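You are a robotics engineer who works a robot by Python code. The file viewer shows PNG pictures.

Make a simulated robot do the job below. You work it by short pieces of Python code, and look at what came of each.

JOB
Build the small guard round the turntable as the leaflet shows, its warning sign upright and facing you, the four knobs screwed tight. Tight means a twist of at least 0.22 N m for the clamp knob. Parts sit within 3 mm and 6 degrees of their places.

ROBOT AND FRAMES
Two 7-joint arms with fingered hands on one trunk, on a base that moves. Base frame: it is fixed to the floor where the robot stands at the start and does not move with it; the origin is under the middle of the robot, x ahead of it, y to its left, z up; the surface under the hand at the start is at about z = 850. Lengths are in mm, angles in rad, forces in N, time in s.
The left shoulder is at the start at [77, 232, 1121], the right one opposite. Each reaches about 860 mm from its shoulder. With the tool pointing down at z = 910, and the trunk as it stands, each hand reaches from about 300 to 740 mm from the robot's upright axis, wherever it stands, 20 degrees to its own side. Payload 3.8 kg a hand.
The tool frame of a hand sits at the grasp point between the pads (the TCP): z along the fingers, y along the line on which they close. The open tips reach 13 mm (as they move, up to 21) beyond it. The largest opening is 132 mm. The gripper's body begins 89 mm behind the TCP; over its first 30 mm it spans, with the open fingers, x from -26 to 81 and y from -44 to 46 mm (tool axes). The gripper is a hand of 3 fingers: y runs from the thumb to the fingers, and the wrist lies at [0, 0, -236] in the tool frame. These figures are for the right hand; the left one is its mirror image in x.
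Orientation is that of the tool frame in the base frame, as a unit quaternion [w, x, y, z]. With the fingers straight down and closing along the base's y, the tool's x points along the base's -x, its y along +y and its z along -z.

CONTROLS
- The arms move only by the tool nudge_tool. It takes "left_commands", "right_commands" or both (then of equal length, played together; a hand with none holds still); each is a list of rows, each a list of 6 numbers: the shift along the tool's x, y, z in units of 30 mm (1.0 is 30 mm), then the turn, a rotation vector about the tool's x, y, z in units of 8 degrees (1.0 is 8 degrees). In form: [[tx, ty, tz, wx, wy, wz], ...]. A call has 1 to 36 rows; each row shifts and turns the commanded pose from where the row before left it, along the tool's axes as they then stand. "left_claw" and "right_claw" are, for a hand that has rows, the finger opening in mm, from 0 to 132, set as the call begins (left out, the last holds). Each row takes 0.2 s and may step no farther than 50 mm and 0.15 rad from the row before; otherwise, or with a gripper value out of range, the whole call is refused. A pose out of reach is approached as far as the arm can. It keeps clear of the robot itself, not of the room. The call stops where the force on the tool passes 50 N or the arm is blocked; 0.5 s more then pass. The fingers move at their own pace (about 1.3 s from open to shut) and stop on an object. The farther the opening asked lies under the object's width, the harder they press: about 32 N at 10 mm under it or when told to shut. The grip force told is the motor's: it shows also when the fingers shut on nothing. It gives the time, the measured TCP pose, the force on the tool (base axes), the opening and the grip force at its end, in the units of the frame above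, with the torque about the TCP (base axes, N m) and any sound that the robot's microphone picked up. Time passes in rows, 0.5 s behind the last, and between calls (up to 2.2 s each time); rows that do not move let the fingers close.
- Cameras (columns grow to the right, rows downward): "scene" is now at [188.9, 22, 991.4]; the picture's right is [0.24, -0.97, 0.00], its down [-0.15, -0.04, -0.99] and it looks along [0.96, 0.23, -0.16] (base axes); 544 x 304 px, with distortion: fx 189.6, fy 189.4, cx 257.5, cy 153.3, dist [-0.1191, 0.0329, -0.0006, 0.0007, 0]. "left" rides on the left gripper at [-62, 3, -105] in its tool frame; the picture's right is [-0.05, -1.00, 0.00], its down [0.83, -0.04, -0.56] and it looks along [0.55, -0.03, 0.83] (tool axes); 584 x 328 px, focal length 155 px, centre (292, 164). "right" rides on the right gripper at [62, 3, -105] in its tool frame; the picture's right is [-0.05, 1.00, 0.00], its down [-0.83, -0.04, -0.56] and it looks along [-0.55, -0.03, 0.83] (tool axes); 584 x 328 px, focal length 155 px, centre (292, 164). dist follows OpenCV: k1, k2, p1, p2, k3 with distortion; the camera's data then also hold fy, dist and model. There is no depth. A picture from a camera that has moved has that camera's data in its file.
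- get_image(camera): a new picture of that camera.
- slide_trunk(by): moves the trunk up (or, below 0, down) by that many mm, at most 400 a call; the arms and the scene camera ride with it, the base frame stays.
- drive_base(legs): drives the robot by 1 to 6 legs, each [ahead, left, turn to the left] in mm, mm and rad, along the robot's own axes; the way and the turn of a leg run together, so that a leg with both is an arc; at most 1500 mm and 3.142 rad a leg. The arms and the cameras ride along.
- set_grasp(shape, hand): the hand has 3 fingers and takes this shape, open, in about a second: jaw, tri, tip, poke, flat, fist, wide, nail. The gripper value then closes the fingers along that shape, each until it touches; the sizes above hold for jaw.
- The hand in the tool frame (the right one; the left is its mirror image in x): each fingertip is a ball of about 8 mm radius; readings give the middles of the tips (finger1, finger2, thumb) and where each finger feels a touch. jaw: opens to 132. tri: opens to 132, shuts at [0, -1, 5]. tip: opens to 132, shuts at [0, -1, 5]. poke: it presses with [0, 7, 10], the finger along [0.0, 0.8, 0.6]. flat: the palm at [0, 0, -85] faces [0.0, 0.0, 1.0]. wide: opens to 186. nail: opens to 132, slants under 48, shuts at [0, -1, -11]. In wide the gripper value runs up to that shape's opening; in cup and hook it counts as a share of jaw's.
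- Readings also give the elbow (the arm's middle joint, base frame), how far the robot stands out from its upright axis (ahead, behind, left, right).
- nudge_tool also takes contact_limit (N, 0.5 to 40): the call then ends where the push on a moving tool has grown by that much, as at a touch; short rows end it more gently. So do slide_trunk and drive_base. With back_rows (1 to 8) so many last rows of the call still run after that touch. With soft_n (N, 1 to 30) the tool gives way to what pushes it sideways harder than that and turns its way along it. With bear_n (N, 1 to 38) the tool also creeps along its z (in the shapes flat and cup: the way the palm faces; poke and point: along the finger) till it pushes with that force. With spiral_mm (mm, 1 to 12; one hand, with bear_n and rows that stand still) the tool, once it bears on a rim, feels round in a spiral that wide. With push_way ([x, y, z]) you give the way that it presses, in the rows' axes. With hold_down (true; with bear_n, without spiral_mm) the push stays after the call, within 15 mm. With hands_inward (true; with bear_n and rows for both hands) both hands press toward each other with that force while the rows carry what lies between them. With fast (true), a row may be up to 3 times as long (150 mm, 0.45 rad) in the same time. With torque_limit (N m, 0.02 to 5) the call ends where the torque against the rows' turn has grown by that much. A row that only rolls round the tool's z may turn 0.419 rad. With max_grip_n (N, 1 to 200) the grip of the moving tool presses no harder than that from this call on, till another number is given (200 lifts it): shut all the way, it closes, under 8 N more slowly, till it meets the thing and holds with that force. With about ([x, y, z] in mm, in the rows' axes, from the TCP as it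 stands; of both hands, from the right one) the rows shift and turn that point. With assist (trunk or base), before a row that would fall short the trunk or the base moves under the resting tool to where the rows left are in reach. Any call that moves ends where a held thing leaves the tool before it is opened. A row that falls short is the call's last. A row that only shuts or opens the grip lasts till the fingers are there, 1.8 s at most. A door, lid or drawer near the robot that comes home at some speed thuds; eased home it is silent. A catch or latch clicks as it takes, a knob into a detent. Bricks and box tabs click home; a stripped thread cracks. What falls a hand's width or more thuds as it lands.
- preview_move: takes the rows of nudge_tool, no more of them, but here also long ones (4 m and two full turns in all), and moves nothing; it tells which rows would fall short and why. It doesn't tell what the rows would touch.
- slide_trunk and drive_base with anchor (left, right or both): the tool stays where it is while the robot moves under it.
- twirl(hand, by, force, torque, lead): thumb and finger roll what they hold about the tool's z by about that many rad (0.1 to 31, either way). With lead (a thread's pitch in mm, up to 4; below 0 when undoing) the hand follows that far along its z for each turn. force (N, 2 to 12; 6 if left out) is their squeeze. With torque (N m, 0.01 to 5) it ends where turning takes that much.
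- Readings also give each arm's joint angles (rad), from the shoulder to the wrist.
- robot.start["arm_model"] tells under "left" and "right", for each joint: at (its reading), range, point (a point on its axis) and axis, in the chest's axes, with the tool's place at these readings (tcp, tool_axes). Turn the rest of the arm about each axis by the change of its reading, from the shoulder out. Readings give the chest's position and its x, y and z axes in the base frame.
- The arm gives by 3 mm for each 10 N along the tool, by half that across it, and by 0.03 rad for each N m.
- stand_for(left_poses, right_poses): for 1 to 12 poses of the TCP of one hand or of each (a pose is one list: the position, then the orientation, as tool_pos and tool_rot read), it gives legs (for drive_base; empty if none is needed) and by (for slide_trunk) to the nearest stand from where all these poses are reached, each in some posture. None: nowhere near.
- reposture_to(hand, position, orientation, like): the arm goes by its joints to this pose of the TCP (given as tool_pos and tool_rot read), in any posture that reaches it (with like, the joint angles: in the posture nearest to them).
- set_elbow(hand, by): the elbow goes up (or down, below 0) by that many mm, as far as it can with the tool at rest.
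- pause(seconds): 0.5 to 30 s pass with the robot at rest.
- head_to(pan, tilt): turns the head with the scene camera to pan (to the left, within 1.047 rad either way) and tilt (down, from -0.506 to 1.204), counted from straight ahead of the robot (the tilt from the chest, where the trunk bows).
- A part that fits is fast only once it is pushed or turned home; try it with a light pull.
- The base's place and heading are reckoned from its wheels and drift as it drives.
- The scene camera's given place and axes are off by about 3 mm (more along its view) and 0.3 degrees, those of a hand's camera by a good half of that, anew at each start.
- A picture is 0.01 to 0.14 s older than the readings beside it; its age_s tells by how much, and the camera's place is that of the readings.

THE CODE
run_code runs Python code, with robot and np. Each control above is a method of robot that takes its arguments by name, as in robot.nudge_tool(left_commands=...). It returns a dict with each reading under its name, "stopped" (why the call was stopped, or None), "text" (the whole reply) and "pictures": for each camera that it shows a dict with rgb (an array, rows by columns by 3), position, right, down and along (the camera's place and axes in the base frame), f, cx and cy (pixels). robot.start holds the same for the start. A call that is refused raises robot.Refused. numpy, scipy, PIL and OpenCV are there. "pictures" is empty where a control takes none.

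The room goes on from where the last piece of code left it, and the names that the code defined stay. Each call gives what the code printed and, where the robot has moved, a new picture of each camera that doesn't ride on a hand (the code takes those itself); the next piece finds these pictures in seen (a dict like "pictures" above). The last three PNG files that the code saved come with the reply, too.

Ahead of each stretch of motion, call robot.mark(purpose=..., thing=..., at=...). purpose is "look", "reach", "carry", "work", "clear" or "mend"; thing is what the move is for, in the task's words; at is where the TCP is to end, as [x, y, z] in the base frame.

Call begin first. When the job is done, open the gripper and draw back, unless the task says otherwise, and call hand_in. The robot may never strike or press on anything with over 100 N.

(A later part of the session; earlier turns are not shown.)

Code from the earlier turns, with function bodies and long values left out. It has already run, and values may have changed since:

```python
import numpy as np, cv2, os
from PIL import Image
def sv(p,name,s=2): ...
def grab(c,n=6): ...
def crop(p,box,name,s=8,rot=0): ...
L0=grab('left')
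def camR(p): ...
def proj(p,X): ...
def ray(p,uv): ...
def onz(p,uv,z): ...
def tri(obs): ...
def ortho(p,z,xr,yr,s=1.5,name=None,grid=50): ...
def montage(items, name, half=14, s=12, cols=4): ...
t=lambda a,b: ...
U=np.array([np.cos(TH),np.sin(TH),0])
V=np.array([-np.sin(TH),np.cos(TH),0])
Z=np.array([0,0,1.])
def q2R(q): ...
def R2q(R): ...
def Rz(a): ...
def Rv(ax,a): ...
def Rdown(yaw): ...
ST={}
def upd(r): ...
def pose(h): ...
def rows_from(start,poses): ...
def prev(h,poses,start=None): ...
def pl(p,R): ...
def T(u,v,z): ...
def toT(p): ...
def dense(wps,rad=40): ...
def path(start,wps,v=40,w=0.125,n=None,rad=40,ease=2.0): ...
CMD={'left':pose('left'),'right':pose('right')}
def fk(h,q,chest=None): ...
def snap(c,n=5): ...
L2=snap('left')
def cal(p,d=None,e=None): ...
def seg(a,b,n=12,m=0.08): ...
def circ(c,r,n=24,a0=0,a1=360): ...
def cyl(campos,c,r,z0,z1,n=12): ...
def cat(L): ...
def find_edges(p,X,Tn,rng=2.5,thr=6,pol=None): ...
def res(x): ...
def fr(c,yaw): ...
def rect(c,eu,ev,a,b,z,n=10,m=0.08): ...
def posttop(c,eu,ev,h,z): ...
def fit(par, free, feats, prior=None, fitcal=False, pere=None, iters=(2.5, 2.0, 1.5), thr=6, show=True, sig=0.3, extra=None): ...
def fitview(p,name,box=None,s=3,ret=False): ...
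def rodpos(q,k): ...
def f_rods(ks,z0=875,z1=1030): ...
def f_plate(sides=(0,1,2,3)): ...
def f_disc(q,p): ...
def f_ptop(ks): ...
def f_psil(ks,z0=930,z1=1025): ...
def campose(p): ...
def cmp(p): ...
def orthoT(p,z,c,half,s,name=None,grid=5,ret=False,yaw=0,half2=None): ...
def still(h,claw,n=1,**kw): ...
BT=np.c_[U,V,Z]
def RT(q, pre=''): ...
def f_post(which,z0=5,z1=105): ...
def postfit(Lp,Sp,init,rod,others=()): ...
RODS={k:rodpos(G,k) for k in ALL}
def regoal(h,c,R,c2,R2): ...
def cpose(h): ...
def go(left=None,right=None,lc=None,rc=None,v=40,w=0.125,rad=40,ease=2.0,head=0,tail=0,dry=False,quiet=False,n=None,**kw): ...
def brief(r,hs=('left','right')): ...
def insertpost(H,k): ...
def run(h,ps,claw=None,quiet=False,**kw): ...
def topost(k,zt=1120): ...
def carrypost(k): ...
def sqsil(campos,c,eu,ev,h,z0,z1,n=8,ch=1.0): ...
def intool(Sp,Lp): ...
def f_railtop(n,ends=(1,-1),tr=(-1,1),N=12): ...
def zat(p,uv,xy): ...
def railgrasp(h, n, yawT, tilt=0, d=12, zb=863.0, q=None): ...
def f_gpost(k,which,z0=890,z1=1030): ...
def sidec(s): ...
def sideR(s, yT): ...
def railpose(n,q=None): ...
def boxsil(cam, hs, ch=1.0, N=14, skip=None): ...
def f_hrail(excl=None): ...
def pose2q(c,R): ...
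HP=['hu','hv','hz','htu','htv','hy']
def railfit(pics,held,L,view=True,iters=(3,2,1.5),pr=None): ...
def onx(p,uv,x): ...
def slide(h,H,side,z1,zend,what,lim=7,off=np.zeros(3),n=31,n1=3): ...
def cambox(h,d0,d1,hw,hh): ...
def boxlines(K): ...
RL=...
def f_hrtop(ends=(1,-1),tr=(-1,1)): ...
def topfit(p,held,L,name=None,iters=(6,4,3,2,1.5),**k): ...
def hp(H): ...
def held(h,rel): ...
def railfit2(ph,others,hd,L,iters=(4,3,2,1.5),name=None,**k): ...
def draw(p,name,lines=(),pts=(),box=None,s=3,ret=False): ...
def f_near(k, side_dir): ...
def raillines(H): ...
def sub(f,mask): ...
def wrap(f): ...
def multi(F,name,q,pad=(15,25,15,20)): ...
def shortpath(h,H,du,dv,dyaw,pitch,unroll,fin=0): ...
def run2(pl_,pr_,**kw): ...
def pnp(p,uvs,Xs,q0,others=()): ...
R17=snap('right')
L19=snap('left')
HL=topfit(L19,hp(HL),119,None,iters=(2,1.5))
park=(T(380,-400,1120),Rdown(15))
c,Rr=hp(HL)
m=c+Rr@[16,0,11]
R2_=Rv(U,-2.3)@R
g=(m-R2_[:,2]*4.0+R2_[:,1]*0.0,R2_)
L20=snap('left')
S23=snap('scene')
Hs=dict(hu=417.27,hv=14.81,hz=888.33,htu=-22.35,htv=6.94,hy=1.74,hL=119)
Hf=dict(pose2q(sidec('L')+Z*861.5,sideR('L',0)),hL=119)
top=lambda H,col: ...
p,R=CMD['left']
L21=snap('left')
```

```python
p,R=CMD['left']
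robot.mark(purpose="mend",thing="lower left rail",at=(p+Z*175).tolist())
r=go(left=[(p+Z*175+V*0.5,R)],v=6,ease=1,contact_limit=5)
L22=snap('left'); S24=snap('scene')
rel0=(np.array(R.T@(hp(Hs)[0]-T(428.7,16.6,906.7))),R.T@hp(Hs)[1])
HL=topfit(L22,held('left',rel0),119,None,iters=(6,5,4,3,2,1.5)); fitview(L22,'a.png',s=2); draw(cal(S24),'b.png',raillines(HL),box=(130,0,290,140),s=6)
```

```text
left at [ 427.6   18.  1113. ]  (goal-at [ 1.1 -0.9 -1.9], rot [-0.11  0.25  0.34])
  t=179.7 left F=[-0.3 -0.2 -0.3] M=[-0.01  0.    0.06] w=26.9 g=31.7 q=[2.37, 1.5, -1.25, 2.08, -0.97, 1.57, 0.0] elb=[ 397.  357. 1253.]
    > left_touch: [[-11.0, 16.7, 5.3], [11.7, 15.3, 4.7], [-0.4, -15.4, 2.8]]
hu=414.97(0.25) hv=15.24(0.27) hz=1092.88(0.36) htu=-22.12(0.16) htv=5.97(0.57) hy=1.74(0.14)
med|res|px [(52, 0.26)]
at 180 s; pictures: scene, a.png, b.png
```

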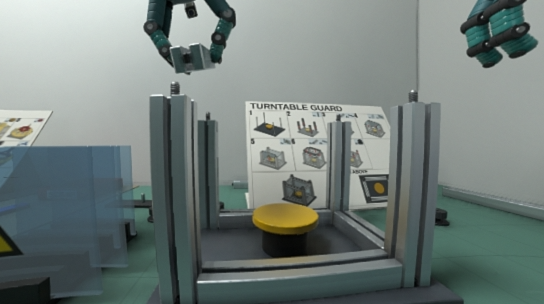

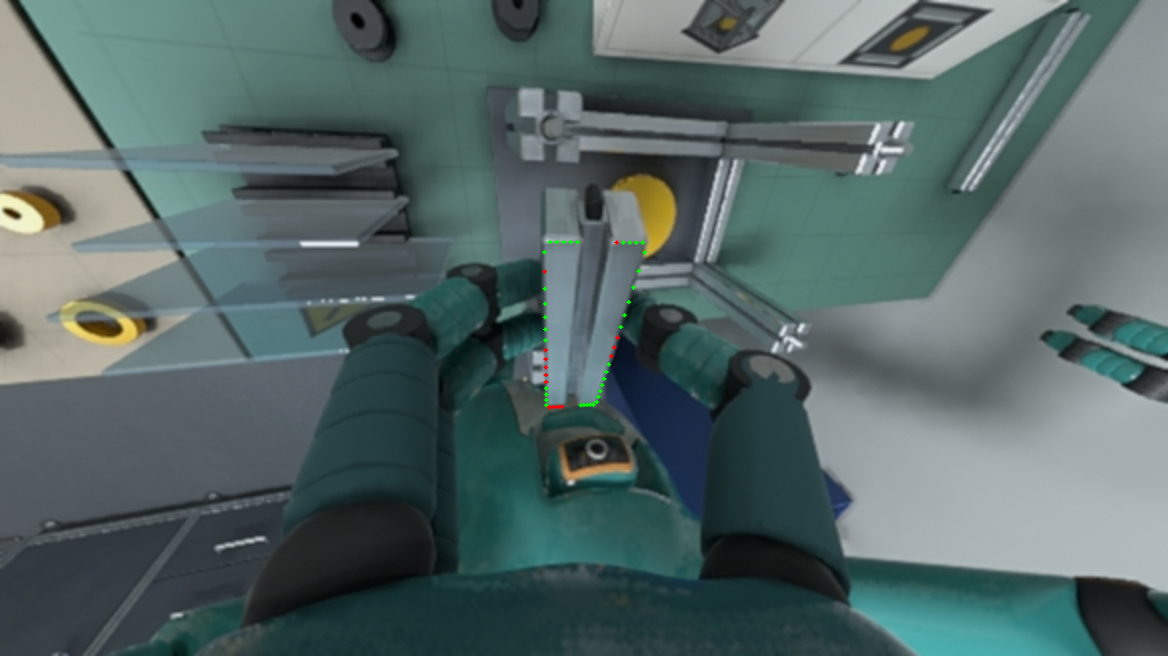

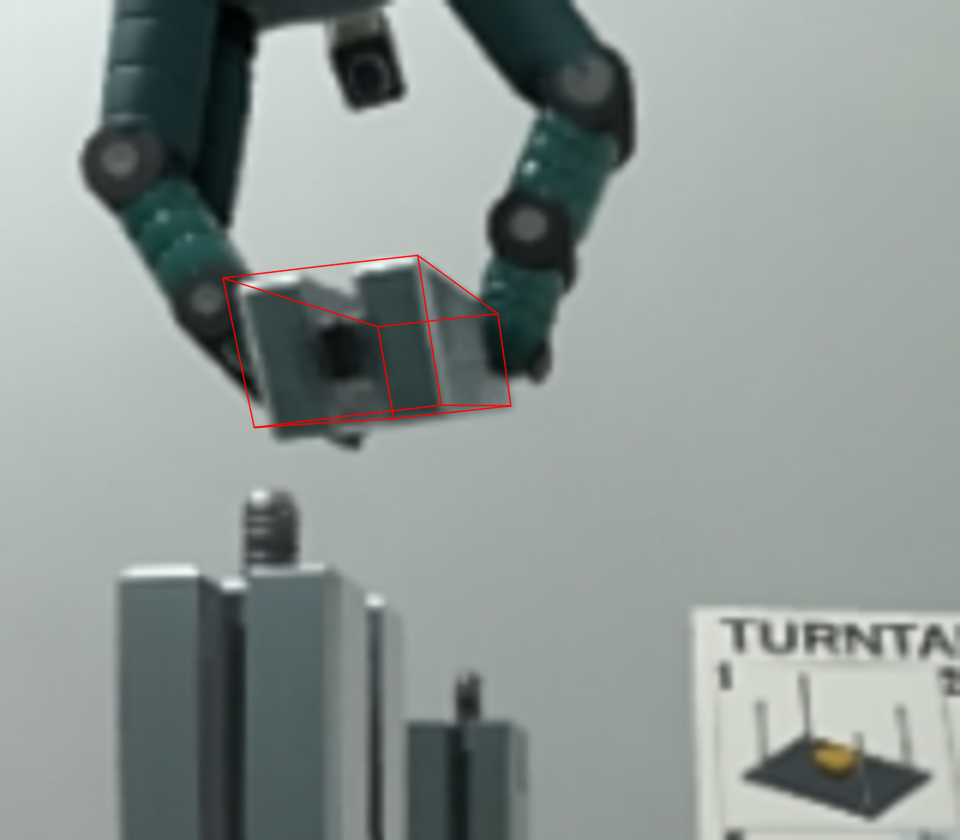

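```python
c,Rr=hp(HL); c=c-V*0.8-Z*1
spot=T(552,232,850.5); Rs=BT@Rz(0.3)
g=regoal('left',c,Rr,spot,Rs)
tips=np.array(ST['left_fingertips'])@g[1].T+g[0]; print(np.round([toT(x) for x in tips],1),toT(g[0]),toT(np.degrees(-g[1][:,2])))
lift=max(0,861.0-tips[:,2].min()); print(lift)
p,R=CMD['left']
wl=[(T(470,150,1120),R,70),(g[0]+Z*150,g[1],60),(g[0]+Z*(lift+14),g[1])]
assert go(left=wl,dry=True)
robot.mark(purpose="mend",thing="lower left rail",at=g[0].tolist())
r=go(left=wl)
r=go(left=[(g[0]-Z*3,g[1])],v=3,ease=1,contact_limit=3.5)
L23=snap('left'); sv(L23,'a.png',2)
```

```text
[[580.9 254.  855.2]
 [557.8 253.3 863.3]
 [571.6 213.  866.1]] [571.74038493 233.14145183 865.57455094] [20.13344125  7.6055431  53.09996806]
5.7669560630213255
13 rows: every row is in reach
 left at [573.6 231.4 884.5]  (goal-at [-1.8  1.7  0.9], rot [-0.1   0.13  0.33])
  t=182.7 left F=[0.3 0.1 0.1] M=[-0.03 -0.07 -0.02] w=26.9 g=32.0 q=[1.78, 1.61, -1.54, 1.46, -1.02, 1.57, -0.98] elb=[ 398.  402. 1164.]
    > left_touch: [[-11.9, 14.8, 5.1], [11.5, 15.0, 5.4], [-0.6, -14.7, 3.3]]
 left at [573.6 233.1 872.1]  (goal-at [-1.9  0.  -9.5], rot [-0.07  0.3   0.3 ])
  t=184.8 left F=[-1.1  0.2  0.7] M=[ 0.01 -0.1   0.02] w=27.1 g=32.2 q=[1.77, 1.6, -1.57, 1.46, -1.02, 1.53, -1.0] elb=[ 402.  402. 1161.]
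    > left_touch: [[-11.7, 15.0, 4.0], [12.7, 14.9, 4.8], [0.1, -15.2, 2.6]]
    > stopped in row 8 (left hand): the force on the tool changed by as much as was asked; the commanded pose now lies on the row's line, as far along as the tool got
at 185 s; pictures: scene, a.png
```

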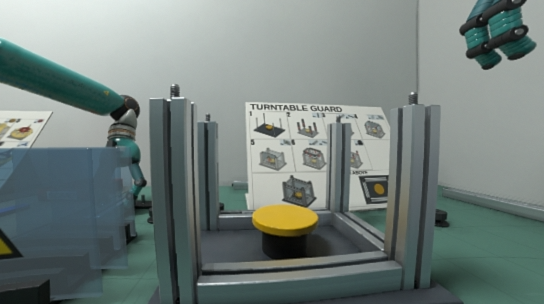

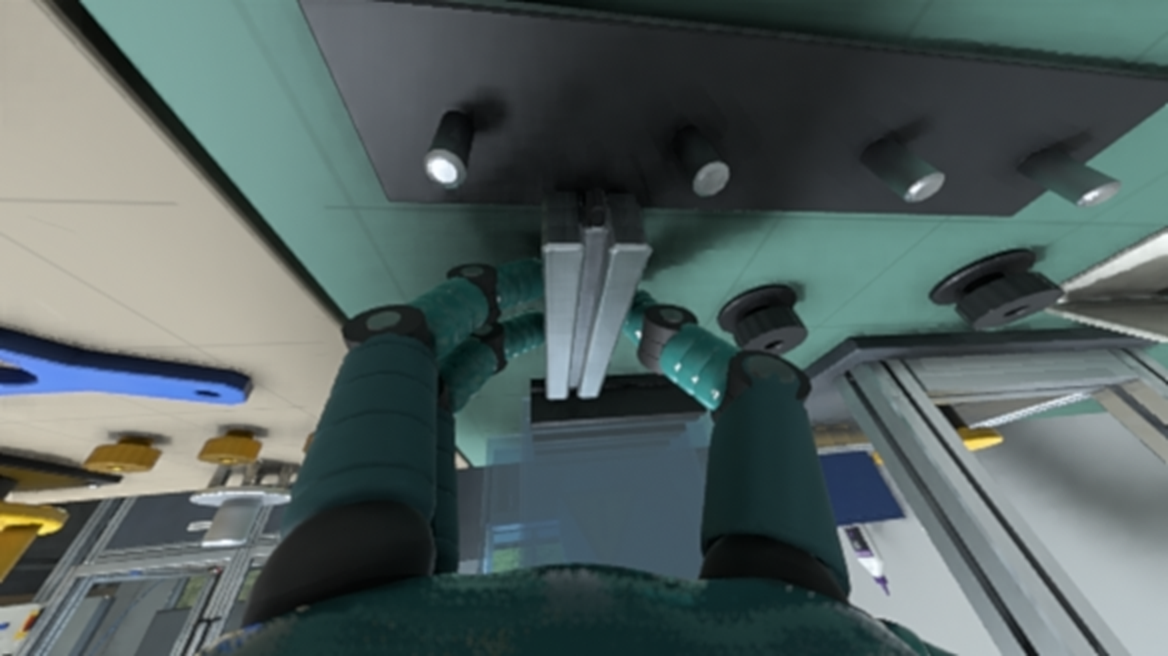

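```python
print(toT(onz(cal(L23),(295,104),856)).round(1),toT(onz(cal(L23),(285,189),856)).round(1))
p,R=CMD['left']
r=go(left=[(p+Z*2-U*4,R,2),(p+Z*2-U*11,R,2),(p-Z*9-U*11,R)],v=3,ease=1,contact_limit=3.5)
L24=snap('left')
HL=topfit(L24,(T(542,232,853),Rs),119,None,iters=(5,4,3,2,1.5)); fitview(L24,'a.png',(230,70,360,220),5)
```

```text
[608.4 231.7 856. ] [483.8 230.5 856. ]
 left at [561.6 234.8 868.6]  (goal-at [ 1.  -1.7 -5.5], rot [-0.06  0.22  0.33])
  t=186.8 left F=[ 0.6 -0.3  0.4] M=[-0.01 -0.04 -0.01] w=27.4 g=31.7 q=[1.76, 1.62, -1.57, 1.52, -1.03, 1.52, -0.98] elb=[ 393.  406. 1167.]
    > left_touch: [[-12.2, 14.8, 5.4], [11.5, 14.7, 5.7], [-0.2, -14.8, 3.4]]
    > stopped in row 8 (left hand): the force on the tool changed by as much as was asked; the commanded pose now lies on the row's line, as far along as the tool got
hu=543.28(0.38) hv=233.39(0.19) hz=853.37(0.27) htu=-0.64(0.15) htv=1.28(0.43) hy=0.55(0.10)
med|res|px [(52, 0.15)]
at 187 s; pictures: scene, a.png
```

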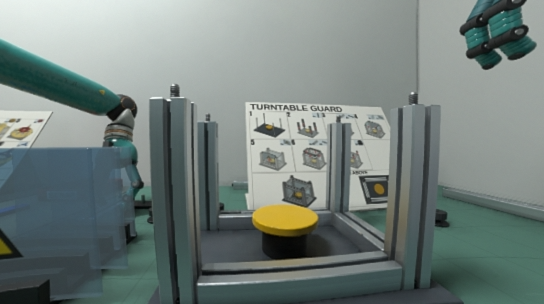

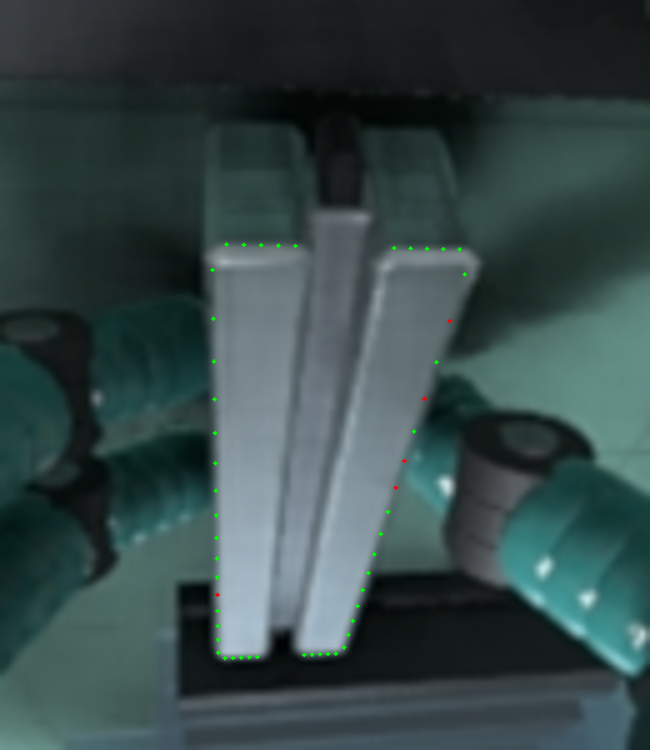

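```python
RL.update(S2u=HL['hu'],S2v=HL['hv'],S2y=HL['hy'])
g=railgrasp('left','S2',21,tilt=12,d=16,zb=864.5)
robot.mark(purpose="mend",thing="lower left rail",at=g[0].tolist())
p,R=CMD['left']
r=go(left=[(p+Z*5,R,3),(g[0]+Z*7,g[1])],lc=42,head=1,v=10,w=0.09,ease=1)
L25=snap('left')
RL=fit(RL,['S2u','S2v','S2y'],[(L25,f_railtop('S2'))],iters=(3,2,1.5)); fitview(L25,'a.png',s=2)
g=railgrasp('left','S2',21,tilt=12,d=16,zb=864.5); print(toT(g[0]))
```

```text
left at [526.6 233.7 877.2]  (goal-at [ 0.7  0.7 -1.6], rot [-0.    0.26  0.3 ])
  t=189.4 left F=[-0.2  0.6 -0.4] M=[-0.03  0.02  0.01] w=42.8 g=0.0 q=[1.72, 1.96, -1.53, 2.03, -1.23, 1.1, -0.83] elb=[ 307.  467. 1196.]
S2u=543.51(0.07) S2v=233.70(0.17) S2y=1.60(0.28)
med|res|px [(19, 0.26)]
[527.47895934 234.44626399 868.64366118]
at 189 s; pictures: scene, a.png
```

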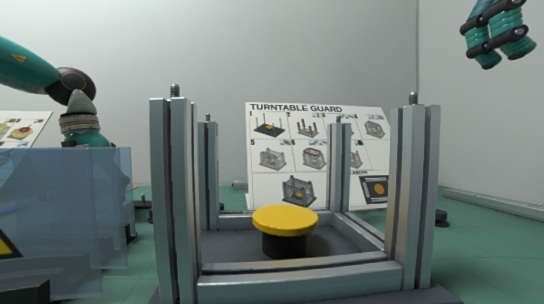

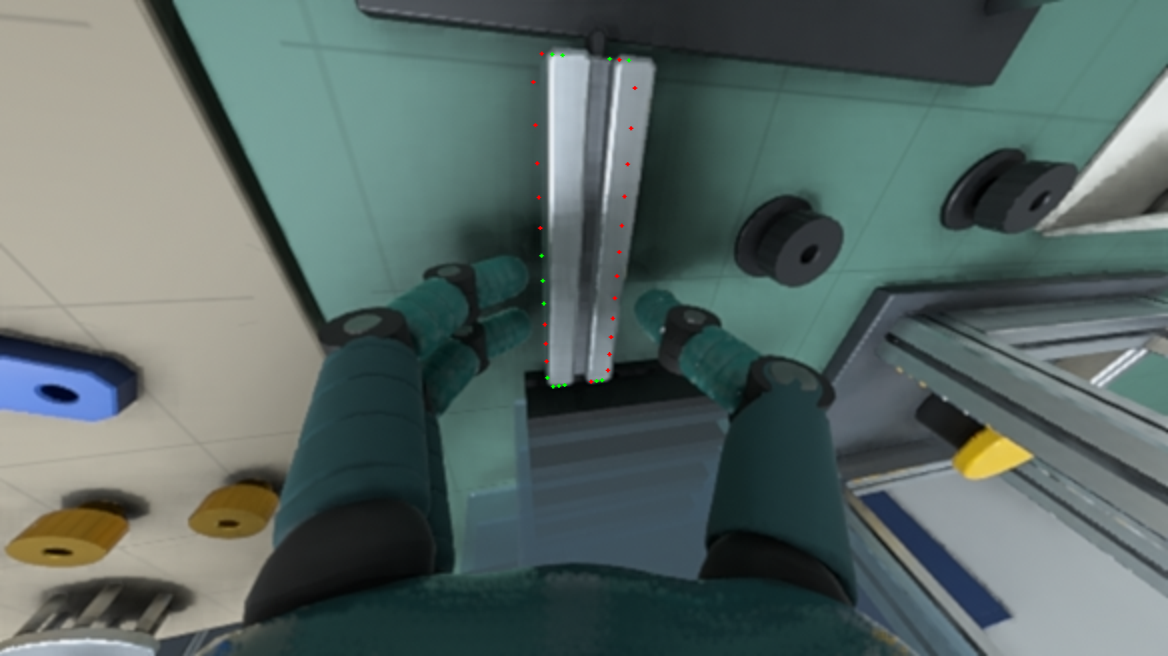

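```python
a=onz(cal(L25),(602/2,55/2),872.9); b=onz(cal(L25),(579/2,383/2),872.9); m=toT((a+b)/2); d=toT(a-b)
RL.update(S2u=m[0],S2v=m[1],S2y=np.degrees(np.arctan2(d[1],d[0])))
RL=fit(RL,['S2u','S2v','S2y'],[(L25,f_railtop('S2'))],iters=(2,1.5))
g=railgrasp('left','S2',21,tilt=12,d=16,zb=864.5)
r=go(left=[g],v=3,ease=1,contact_limit=4)
r=still('left',16)
L26=snap('left'); c,Rr=railpose('S2')
HL=topfit(L26,(c,Rv(U,-4)@Rr),119,None,iters=(4,3,2,1.5))
p,R=CMD['left']; relL=(R.T@(hp(HL)[0]-p),R.T@hp(HL)[1])
hov=regoal('left',c,Rr,sidec('L')+Z*1044,sideR('L',0))
hov=(hov[0],Rv(U,2.5)@hov[1])
wl=[(p+Z*30,R,20),(T(520,200,1115),R,80),(hov[0]+Z*50+V*25+U*15,hov[1],25),hov]
assert go(left=wl,dry=True)
robot.mark(purpose="carry",thing="lower left rail",at=hov[0].tolist())
r=go(left=wl,ease=2.5)
L27=snap('left'); S25=snap('scene')
def leftshort(Lp,Sp,rel,name='a.png'):
    q=dict(pose2q(*held('left',rel)),hL=119.4,hw=14.6,hh=11)
    q=fit(q,HP,[(Lp,f_hrtop())],prior={'htu':.7,'htv':2,'hu':2,'hv':2,'hz':.7},iters=(3,2,1.5),thr=4)
    F=[(Lp,f_hrtop()),(Sp,sub(wrap(f_hrail()),lambda uv:(uv[:,1]<uv[:,1].min()+12)|(uv[:,1]>97)&(uv[:,0]>196)))]
    q=fit(q,HP,F,prior={'htu':4,'htv':4,'hu':5,'hv':5,'hz':5},iters=(2.5,2,1.5,1.2),thr=4,pere=[.4,.4,.4,1,1,1]); multi(F,name,q); return q
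HL=leftshort(L27,S25,relL)
orthoT(L27,1036.5,toT(RODS['BL'])[:2]-[10,0],25,16,'b.png',grid=5,yaw=0.33)
```

```text
S2u=543.68(0.07) S2v=231.10(0.07) S2y=0.01(0.11)
med|res|px [(31, 0.18)]
 left at [529.4 231.2 869.5]  (goal-at [-1.7  1.1 -0.8], rot [-0.12  0.17  0.28])
  t=191.0 left F=[-0.1  0.5  0.8] M=[ 0.01  0.02 -0.01] w=42.8 g=0.1 q=[1.71, 1.94, -1.53, 2.02, -1.24, 1.09, -0.83] elb=[ 312.  464. 1194.]
    > left_touch: [[-10.2, 29.3, 13.9], -, -]
    > stopped in row 4 (left hand): the force on the tool changed by as much as was asked; the commanded pose now lies on the row's line, as far along as the tool got
  t=192.1 left F=[ 0.6 -0.1  0.1] M=[-0.   -0.01  0.01] w=27.0 g=31.9 q=[1.71, 1.94, -1.54, 2.02, -1.23, 1.09, -0.83] elb=[ 312.  464. 1194.]
    > left_mean force: [-0.01, 0.0, 0.43]
    > left_touch: [[-12.1, 16.5, 5.7], [11.9, 15.5, 5.9], [-0.5, -13.9, 1.9]]
    > right_mean force: [-0.04, 0.07, 0.24]
   tips [[-12.1, 21.2, 4.6], [12.2, 20.3, 4.5], [0.1, -20.3, 2.8]]
hu=545.06(0.07) hv=229.91(0.29) hz=854.43(0.24) htu=-1.77(0.30) htv=5.99(0.74) hy=-0.02(0.09)
med|res|px [(51, 0.18)]
14 rows: every row is in reach
 left at [ 396.9   17.4 1061.8]  (goal-at [ 1.8 -0.6  0.2], rot [0.08 0.23 0.48])
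  t=195.5 left F=[ 0.2 -0.2 -0.7] M=[0.   0.03 0.02] w=27.0 g=31.6 q=[2.19, 1.45, -1.13, 2.24, -1.04, 1.56, 0.15] elb=[ 418.  349. 1229.]
    > left_touch: [[-12.5, 16.0, 6.3], [11.7, 16.7, 4.8], [0.1, -13.6, 2.6]]
hu=412.42(0.07) hv=16.68(0.25) hz=1046.41(0.22) htu=-2.25(0.26) htv=3.12(0.64) hy=0.23(0.09)
med|res|px [(52, 0.26)]
hu=412.41(0.38) hv=16.60(0.36) hz=1046.36(0.35) htu=-2.24(0.19) htv=3.13(0.49) hy=0.20(0.09)
med|res|px [(48, 0.2), (20, 0.1)]
 e left [ 0.06 -0.04 -0.05  0.    0.01 -0.09]
 e scene [-0.05  0.03 -0.06  0.    0.2   0.04]
at 196 s; pictures: scene, a.png, b.png
```

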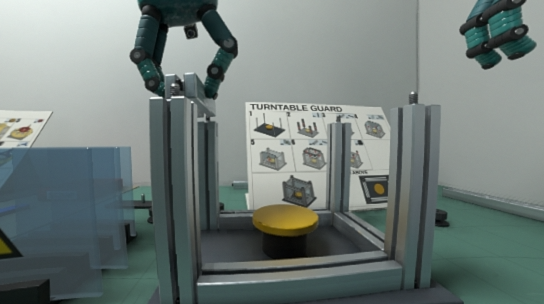

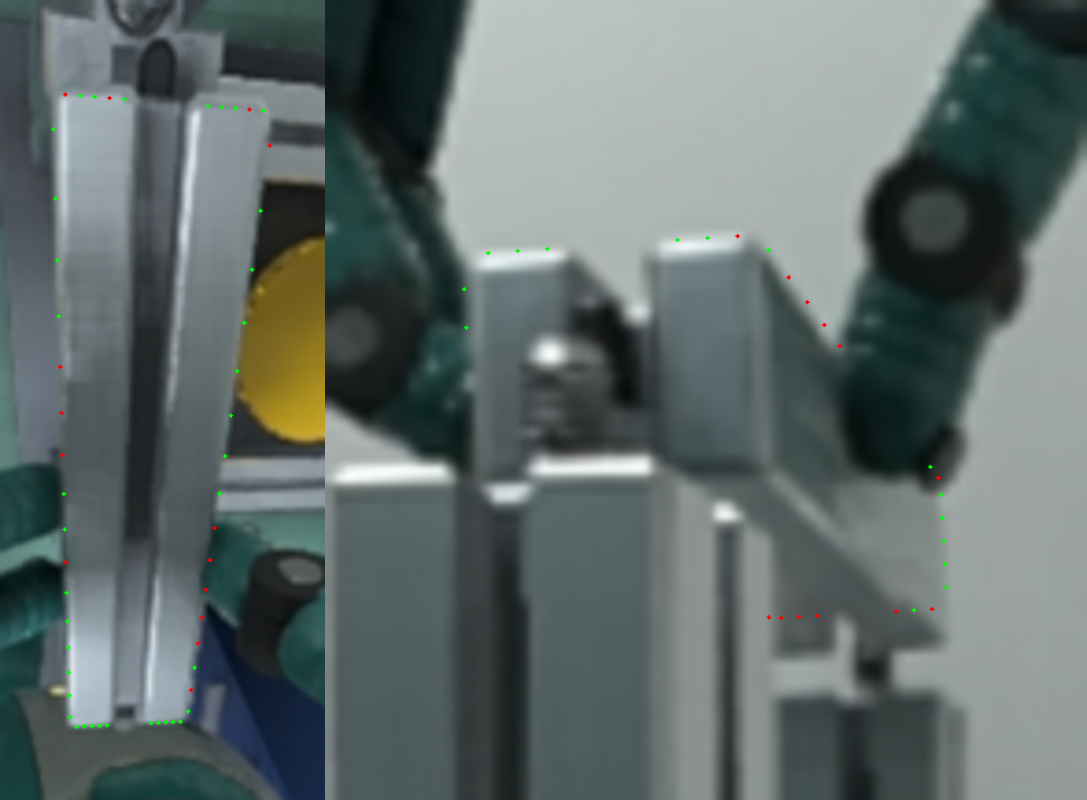

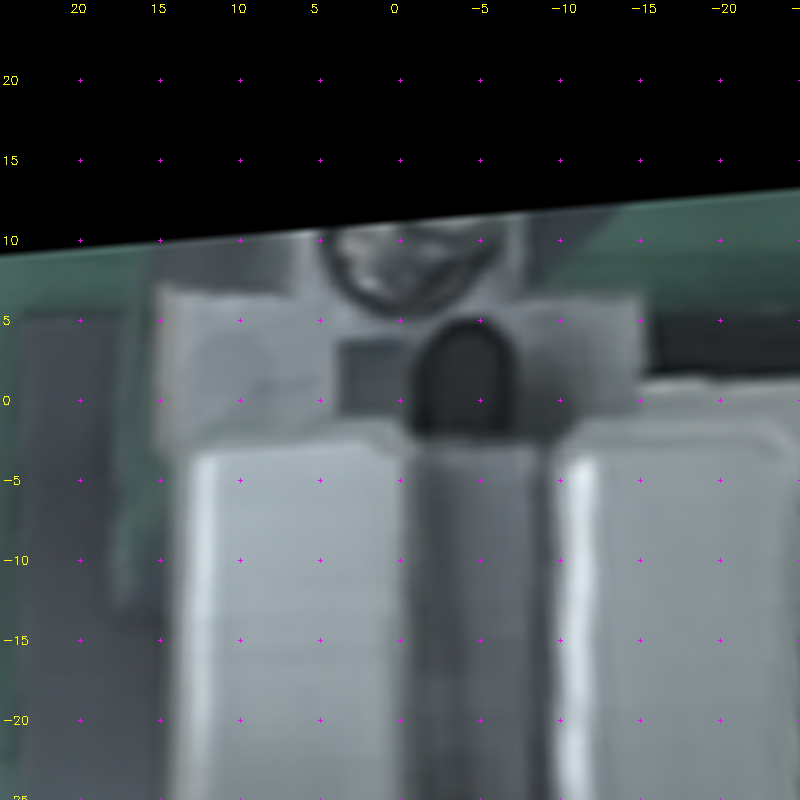

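```python
q=dict(HL,htu=1.0,hz=1043.5,hu=412.6,hw=14.9)
F=[(L27,f_hrtop()),(S25,sub(wrap(f_hrail()),lambda uv:(uv[:,1]<uv[:,1].min()+12)|(uv[:,1]>97)&(uv[:,0]>196)))]
HL=fit(q,HP+['hw','hL'],F,prior={'htu':4,'htv':4,'hu':5,'hv':5,'hz':5,'hw':.4,'hL':1},iters=(2,1.5,1.2),thr=4,pere=[.4,.4,.4,1,1,1]); multi(F,'a.png',HL)
c,Rr=hp(HL); zt=(c+Rr@[59,0,21])[2]; print(zt)
ims=[orthoT(L27,zt,(470,17),20,16,None,grid=5,ret=True,yaw=.33), orthoT(L27,(c+Rr@[-59,0,21])[2],(355,16),20,16,None,grid=5,ret=True,yaw=.33)]
Image.fromarray(np.hstack(ims)).save('b.png')
```

```text
hu=412.17(0.45) hv=16.22(0.37) hz=1043.52(0.44) htu=1.05(0.18) htv=3.03(0.49) hy=-0.09(0.11) hw=15.15(0.09) hL=119.84(0.63)
med|res|px [(45, 0.19), (28, 0.08)]
 e left [-0.22 -0.11  0.07  0.08  0.16  0.02]
 e scene [ 0.2  -0.16 -0.03 -0.38 -0.22 -0.18]
1063.407843691688
at 196 s; pictures: a.png, b.png
```

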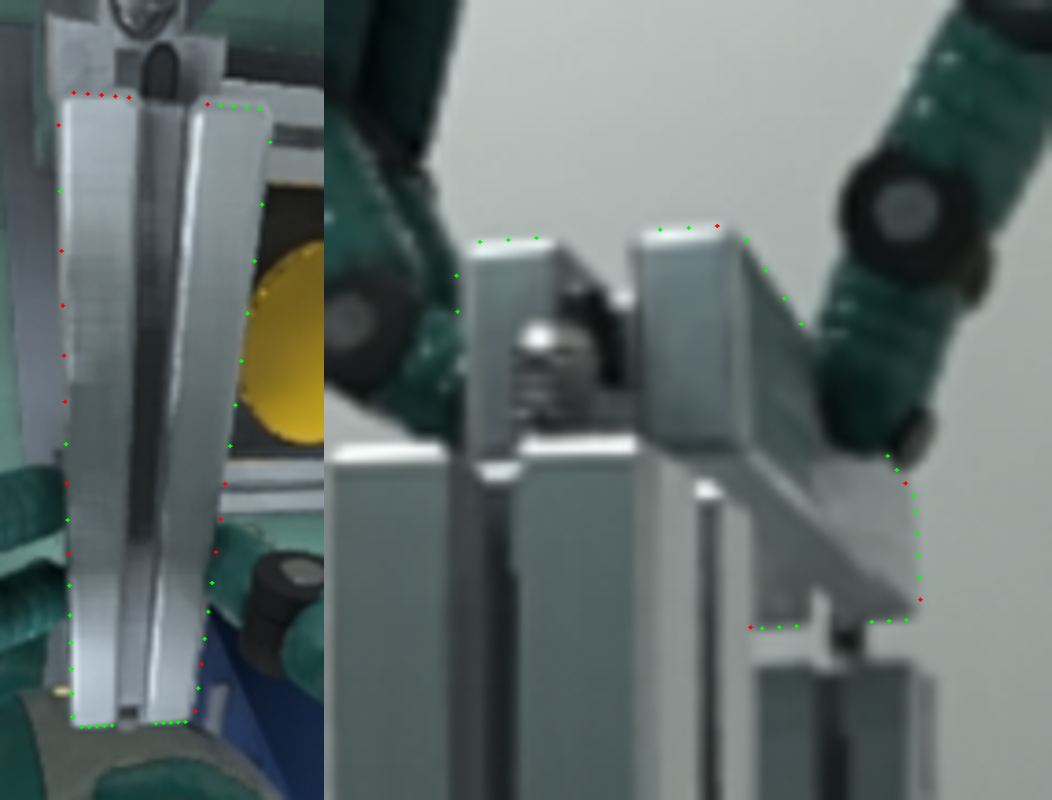

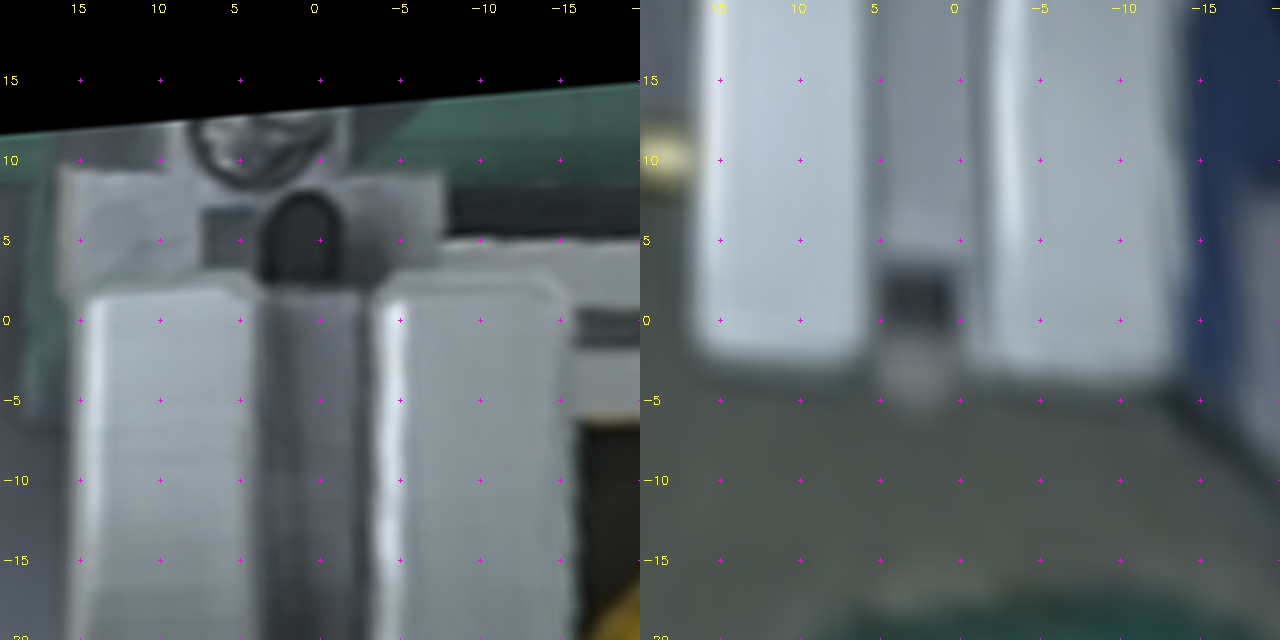

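```python
def partmove(h,H,du,dv,z,dyaw=0,dtu=0,dtv=0):
    c,Rh=hp(H); m=c+Rh[:,2]*11; p,R=CMD[h]
    D=Rz(dyaw)@Rv(V,dtu)@Rv(U,-dtv); m2=m+T(du,dv,z+11-m[2]); return (m2+D@(p-m),D@R)
g1=partmove('left',HL,0.1,-0.6,1040,0.65,-0.3,-0.8); g2=(g1[0]-Z*24,g1[1])
robot.mark(purpose="carry",thing="lower left rail",at=(g1[0]-Z*178).tolist())
r=run('left',path(CMD['left'],[g1],n=2,ease=.5)+path(g1,[g2],n=9,ease=1),contact_limit=2.5)
L28=snap('left'); S26=snap('scene'); sv(L28,'a.png',2); crop(S26,(130,50,290,170),'b.png',6)
q=topfit(L28,held('left',relL),119,None,iters=(3,2,1.5))
```

```text
left at [ 397.1   17.3 1033.3]  (goal-at [-0.1 -0.7  0.9], rot [ 0.18 -0.12  0.15])
  t=198.1 left F=[-0.7 -0.5 -0.8] M=[-0.02  0.02 -0.02] w=27.2 g=32.0 q=[2.14, 1.44, -1.16, 2.28, -1.1, 1.52, 0.18] elb=[ 417.  347. 1225.]
    > left_touch: [[-12.6, 15.9, 6.5], [12.0, 16.0, 4.7], [0.8, -14.6, 2.1]]
hu=413.21(0.08) hv=16.20(0.32) hz=1017.70(0.29) htu=-2.47(0.33) htv=2.95(0.83) hy=1.08(0.11)
med|res|px [(49, 0.22)]
at 198 s; pictures: scene, a.png, b.png
```

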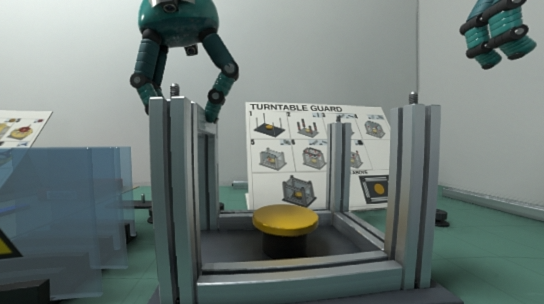

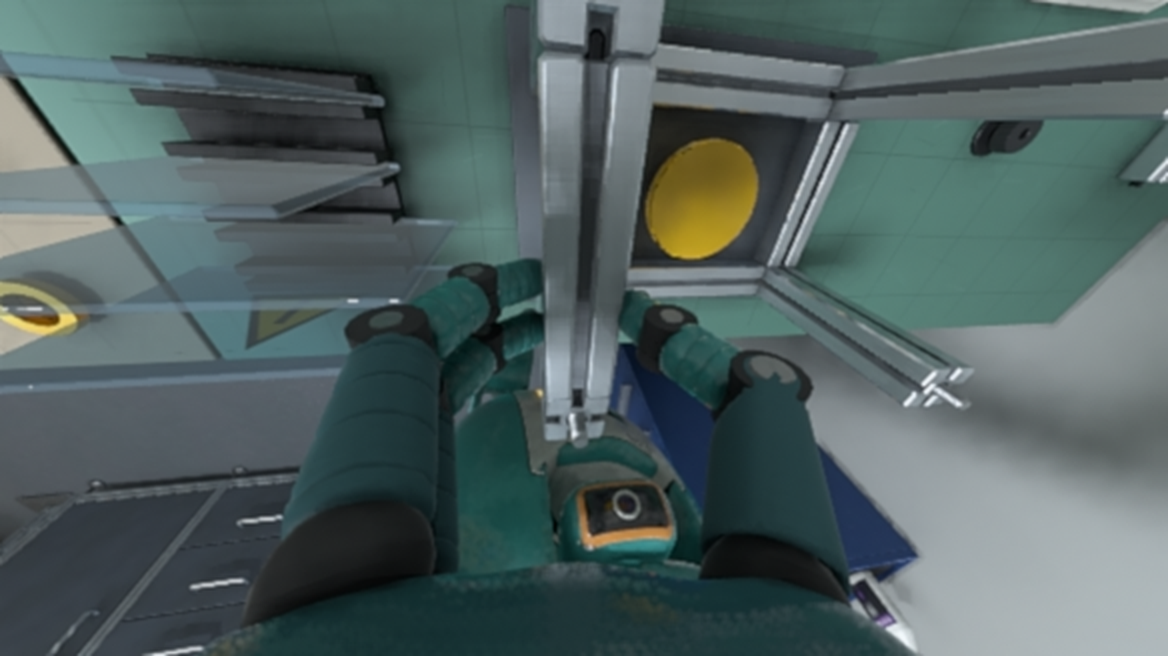

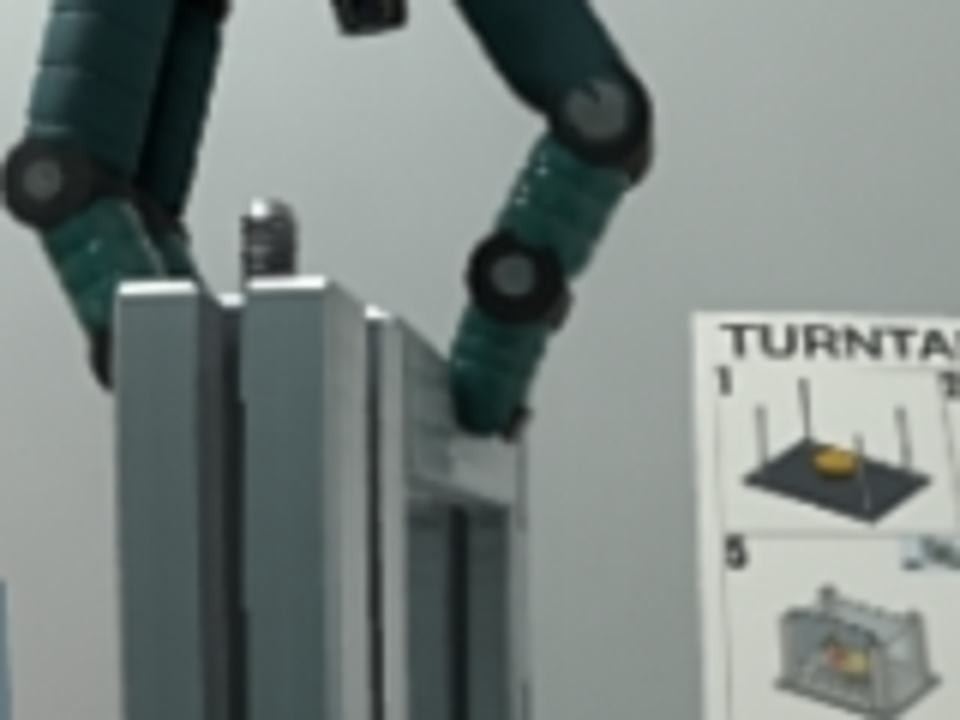

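```python
p,R=CMD['left']; lean=np.degrees(-R[:,2]@V); print(lean)
m=T(413.1,16.8,1026.5); D=Rv(U,-(11.8-lean))
g3=(m-Z*55+D@(p-m),D@R); g4=(g3[0]-Z*(1015.5-55-857),g3[1])
r=run('left',path(CMD['left'],[g3,g4],n=29,ease=1.5),contact_limit=4.5)
L29=snap('left'); S27=snap('scene'); sv(L29,'a.png',2); crop(S27,(150,170,440,304),'b.png',5)
```

```text
8.661726217129297
 left at [398.1  18.4 881.6]  (goal-at [-1.  -0.8 -6.8], rot [0.02 0.24 0.14])
  t=205.2 left F=[ 0.3  0.4 -0.8] M=[-0.04 -0.03  0.04] w=27.8 g=32.1 q=[1.81, 1.44, -1.33, 2.45, -1.57, 1.21, 0.26] elb=[ 433.  360. 1157.]
    > left_touch: [[-12.7, 14.0, 5.0], [11.7, 13.8, 3.9], [0.1, -15.9, 2.8]]
    > stopped in row 29 (left hand): the force on the tool changed by as much as was asked; the commanded pose now lies on the row's line, as far along as the tool got
at 205 s; pictures: scene, a.png, b.png
```

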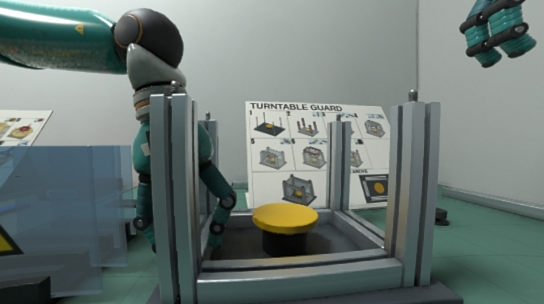

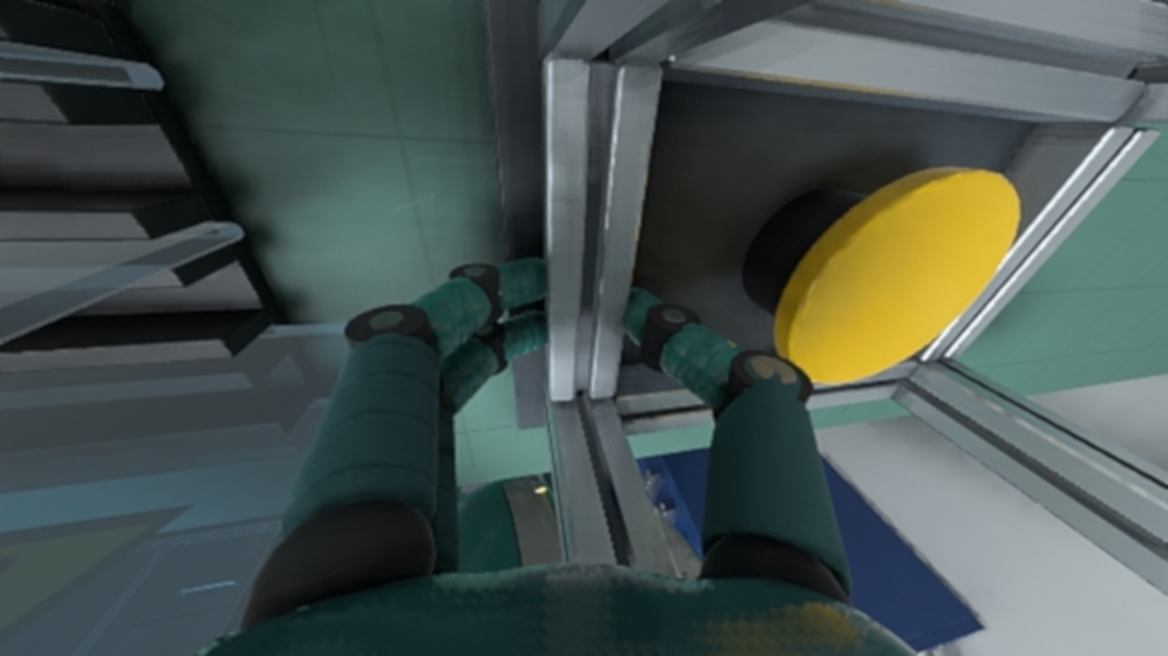

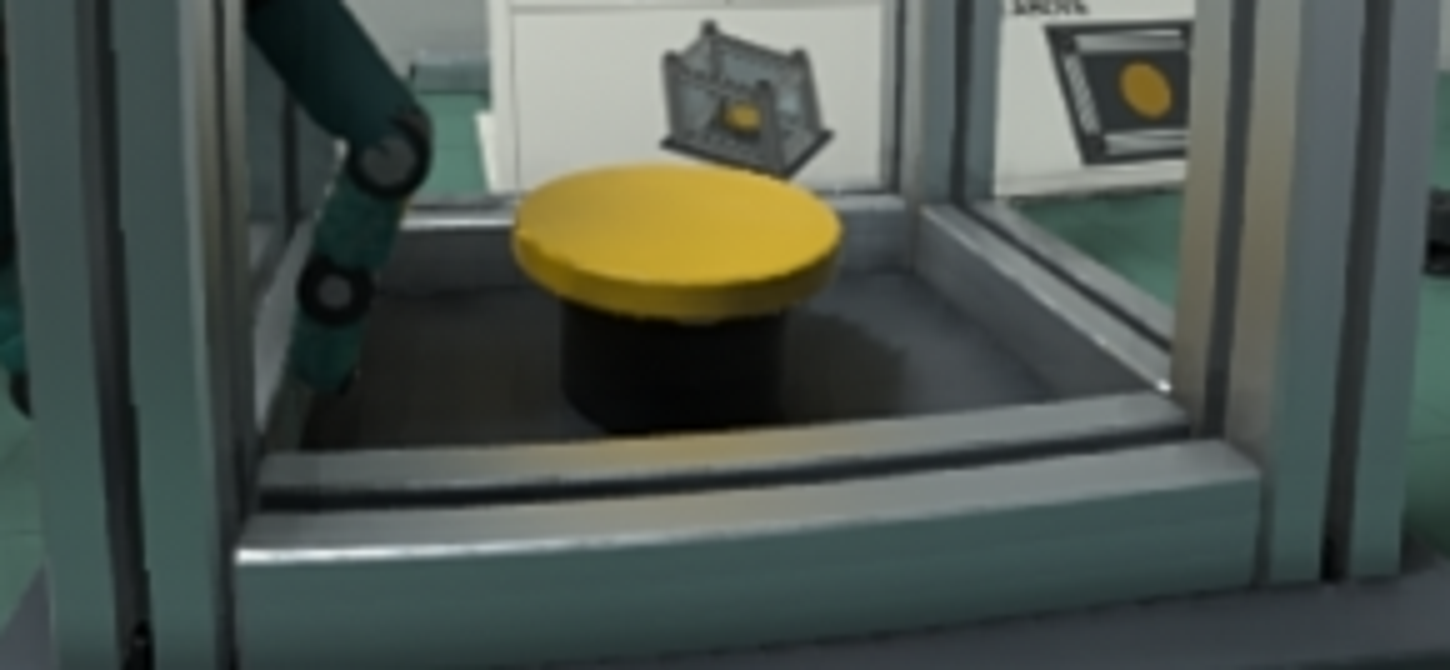

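```python
r=still('left',35)
L30=snap('left'); S28=snap('scene')
q=dict(pose2q(sidec('L')+Z*861.5,sideR('L',0)),hL=119.4)
Hr=dict(pose2q(sidec('R')+Z*861.5,sideR('R',0)),hL=119); Hb=dict(pose2q(sidec('B')+Z*861.5,sideR('B',90)),hL=189); Hfr=dict(pose2q(sidec('F')+Z*861.5,sideR('F',90)),hL=189)
LINES=top(q,(255,0,0))+top(Hr,(255,0,0))+top(Hb,(255,0,0))+top(Hfr,(255,0,0))
draw(cal(S28),'a.png',LINES,box=(150,170,440,304),s=5.5); draw(cal(L30),'b.png',LINES,box=(250,0,584,230),s=4)
Image.fromarray(np.vstack([np.hstack([orthoT(p,997,(400,195),90,3.2,None,grid=20,ret=True,half2=120) for p in ps]) for ps in ((L0,L22),(L2,L28))])).save('c.png')
```

```text
t=206.3 left F=[ 0.3 -1.  -0.9] M=[-0.01 -0.04  0.04] w=34.5 g=0.0 q=[1.81, 1.44, -1.33, 2.45, -1.57, 1.21, 0.26] elb=[ 430.  360. 1159.]
    > left_mean force: [-0.37, 0.05, -0.29]
    > right_mean force: [0.26, 0.0, 0.02]
   tips [[-11.6, 21.7, 3.0], [11.7, 22.3, 4.1], [0.6, -24.9, 4.4]]
at 206 s; pictures: scene, a.png, b.png, c.png
```

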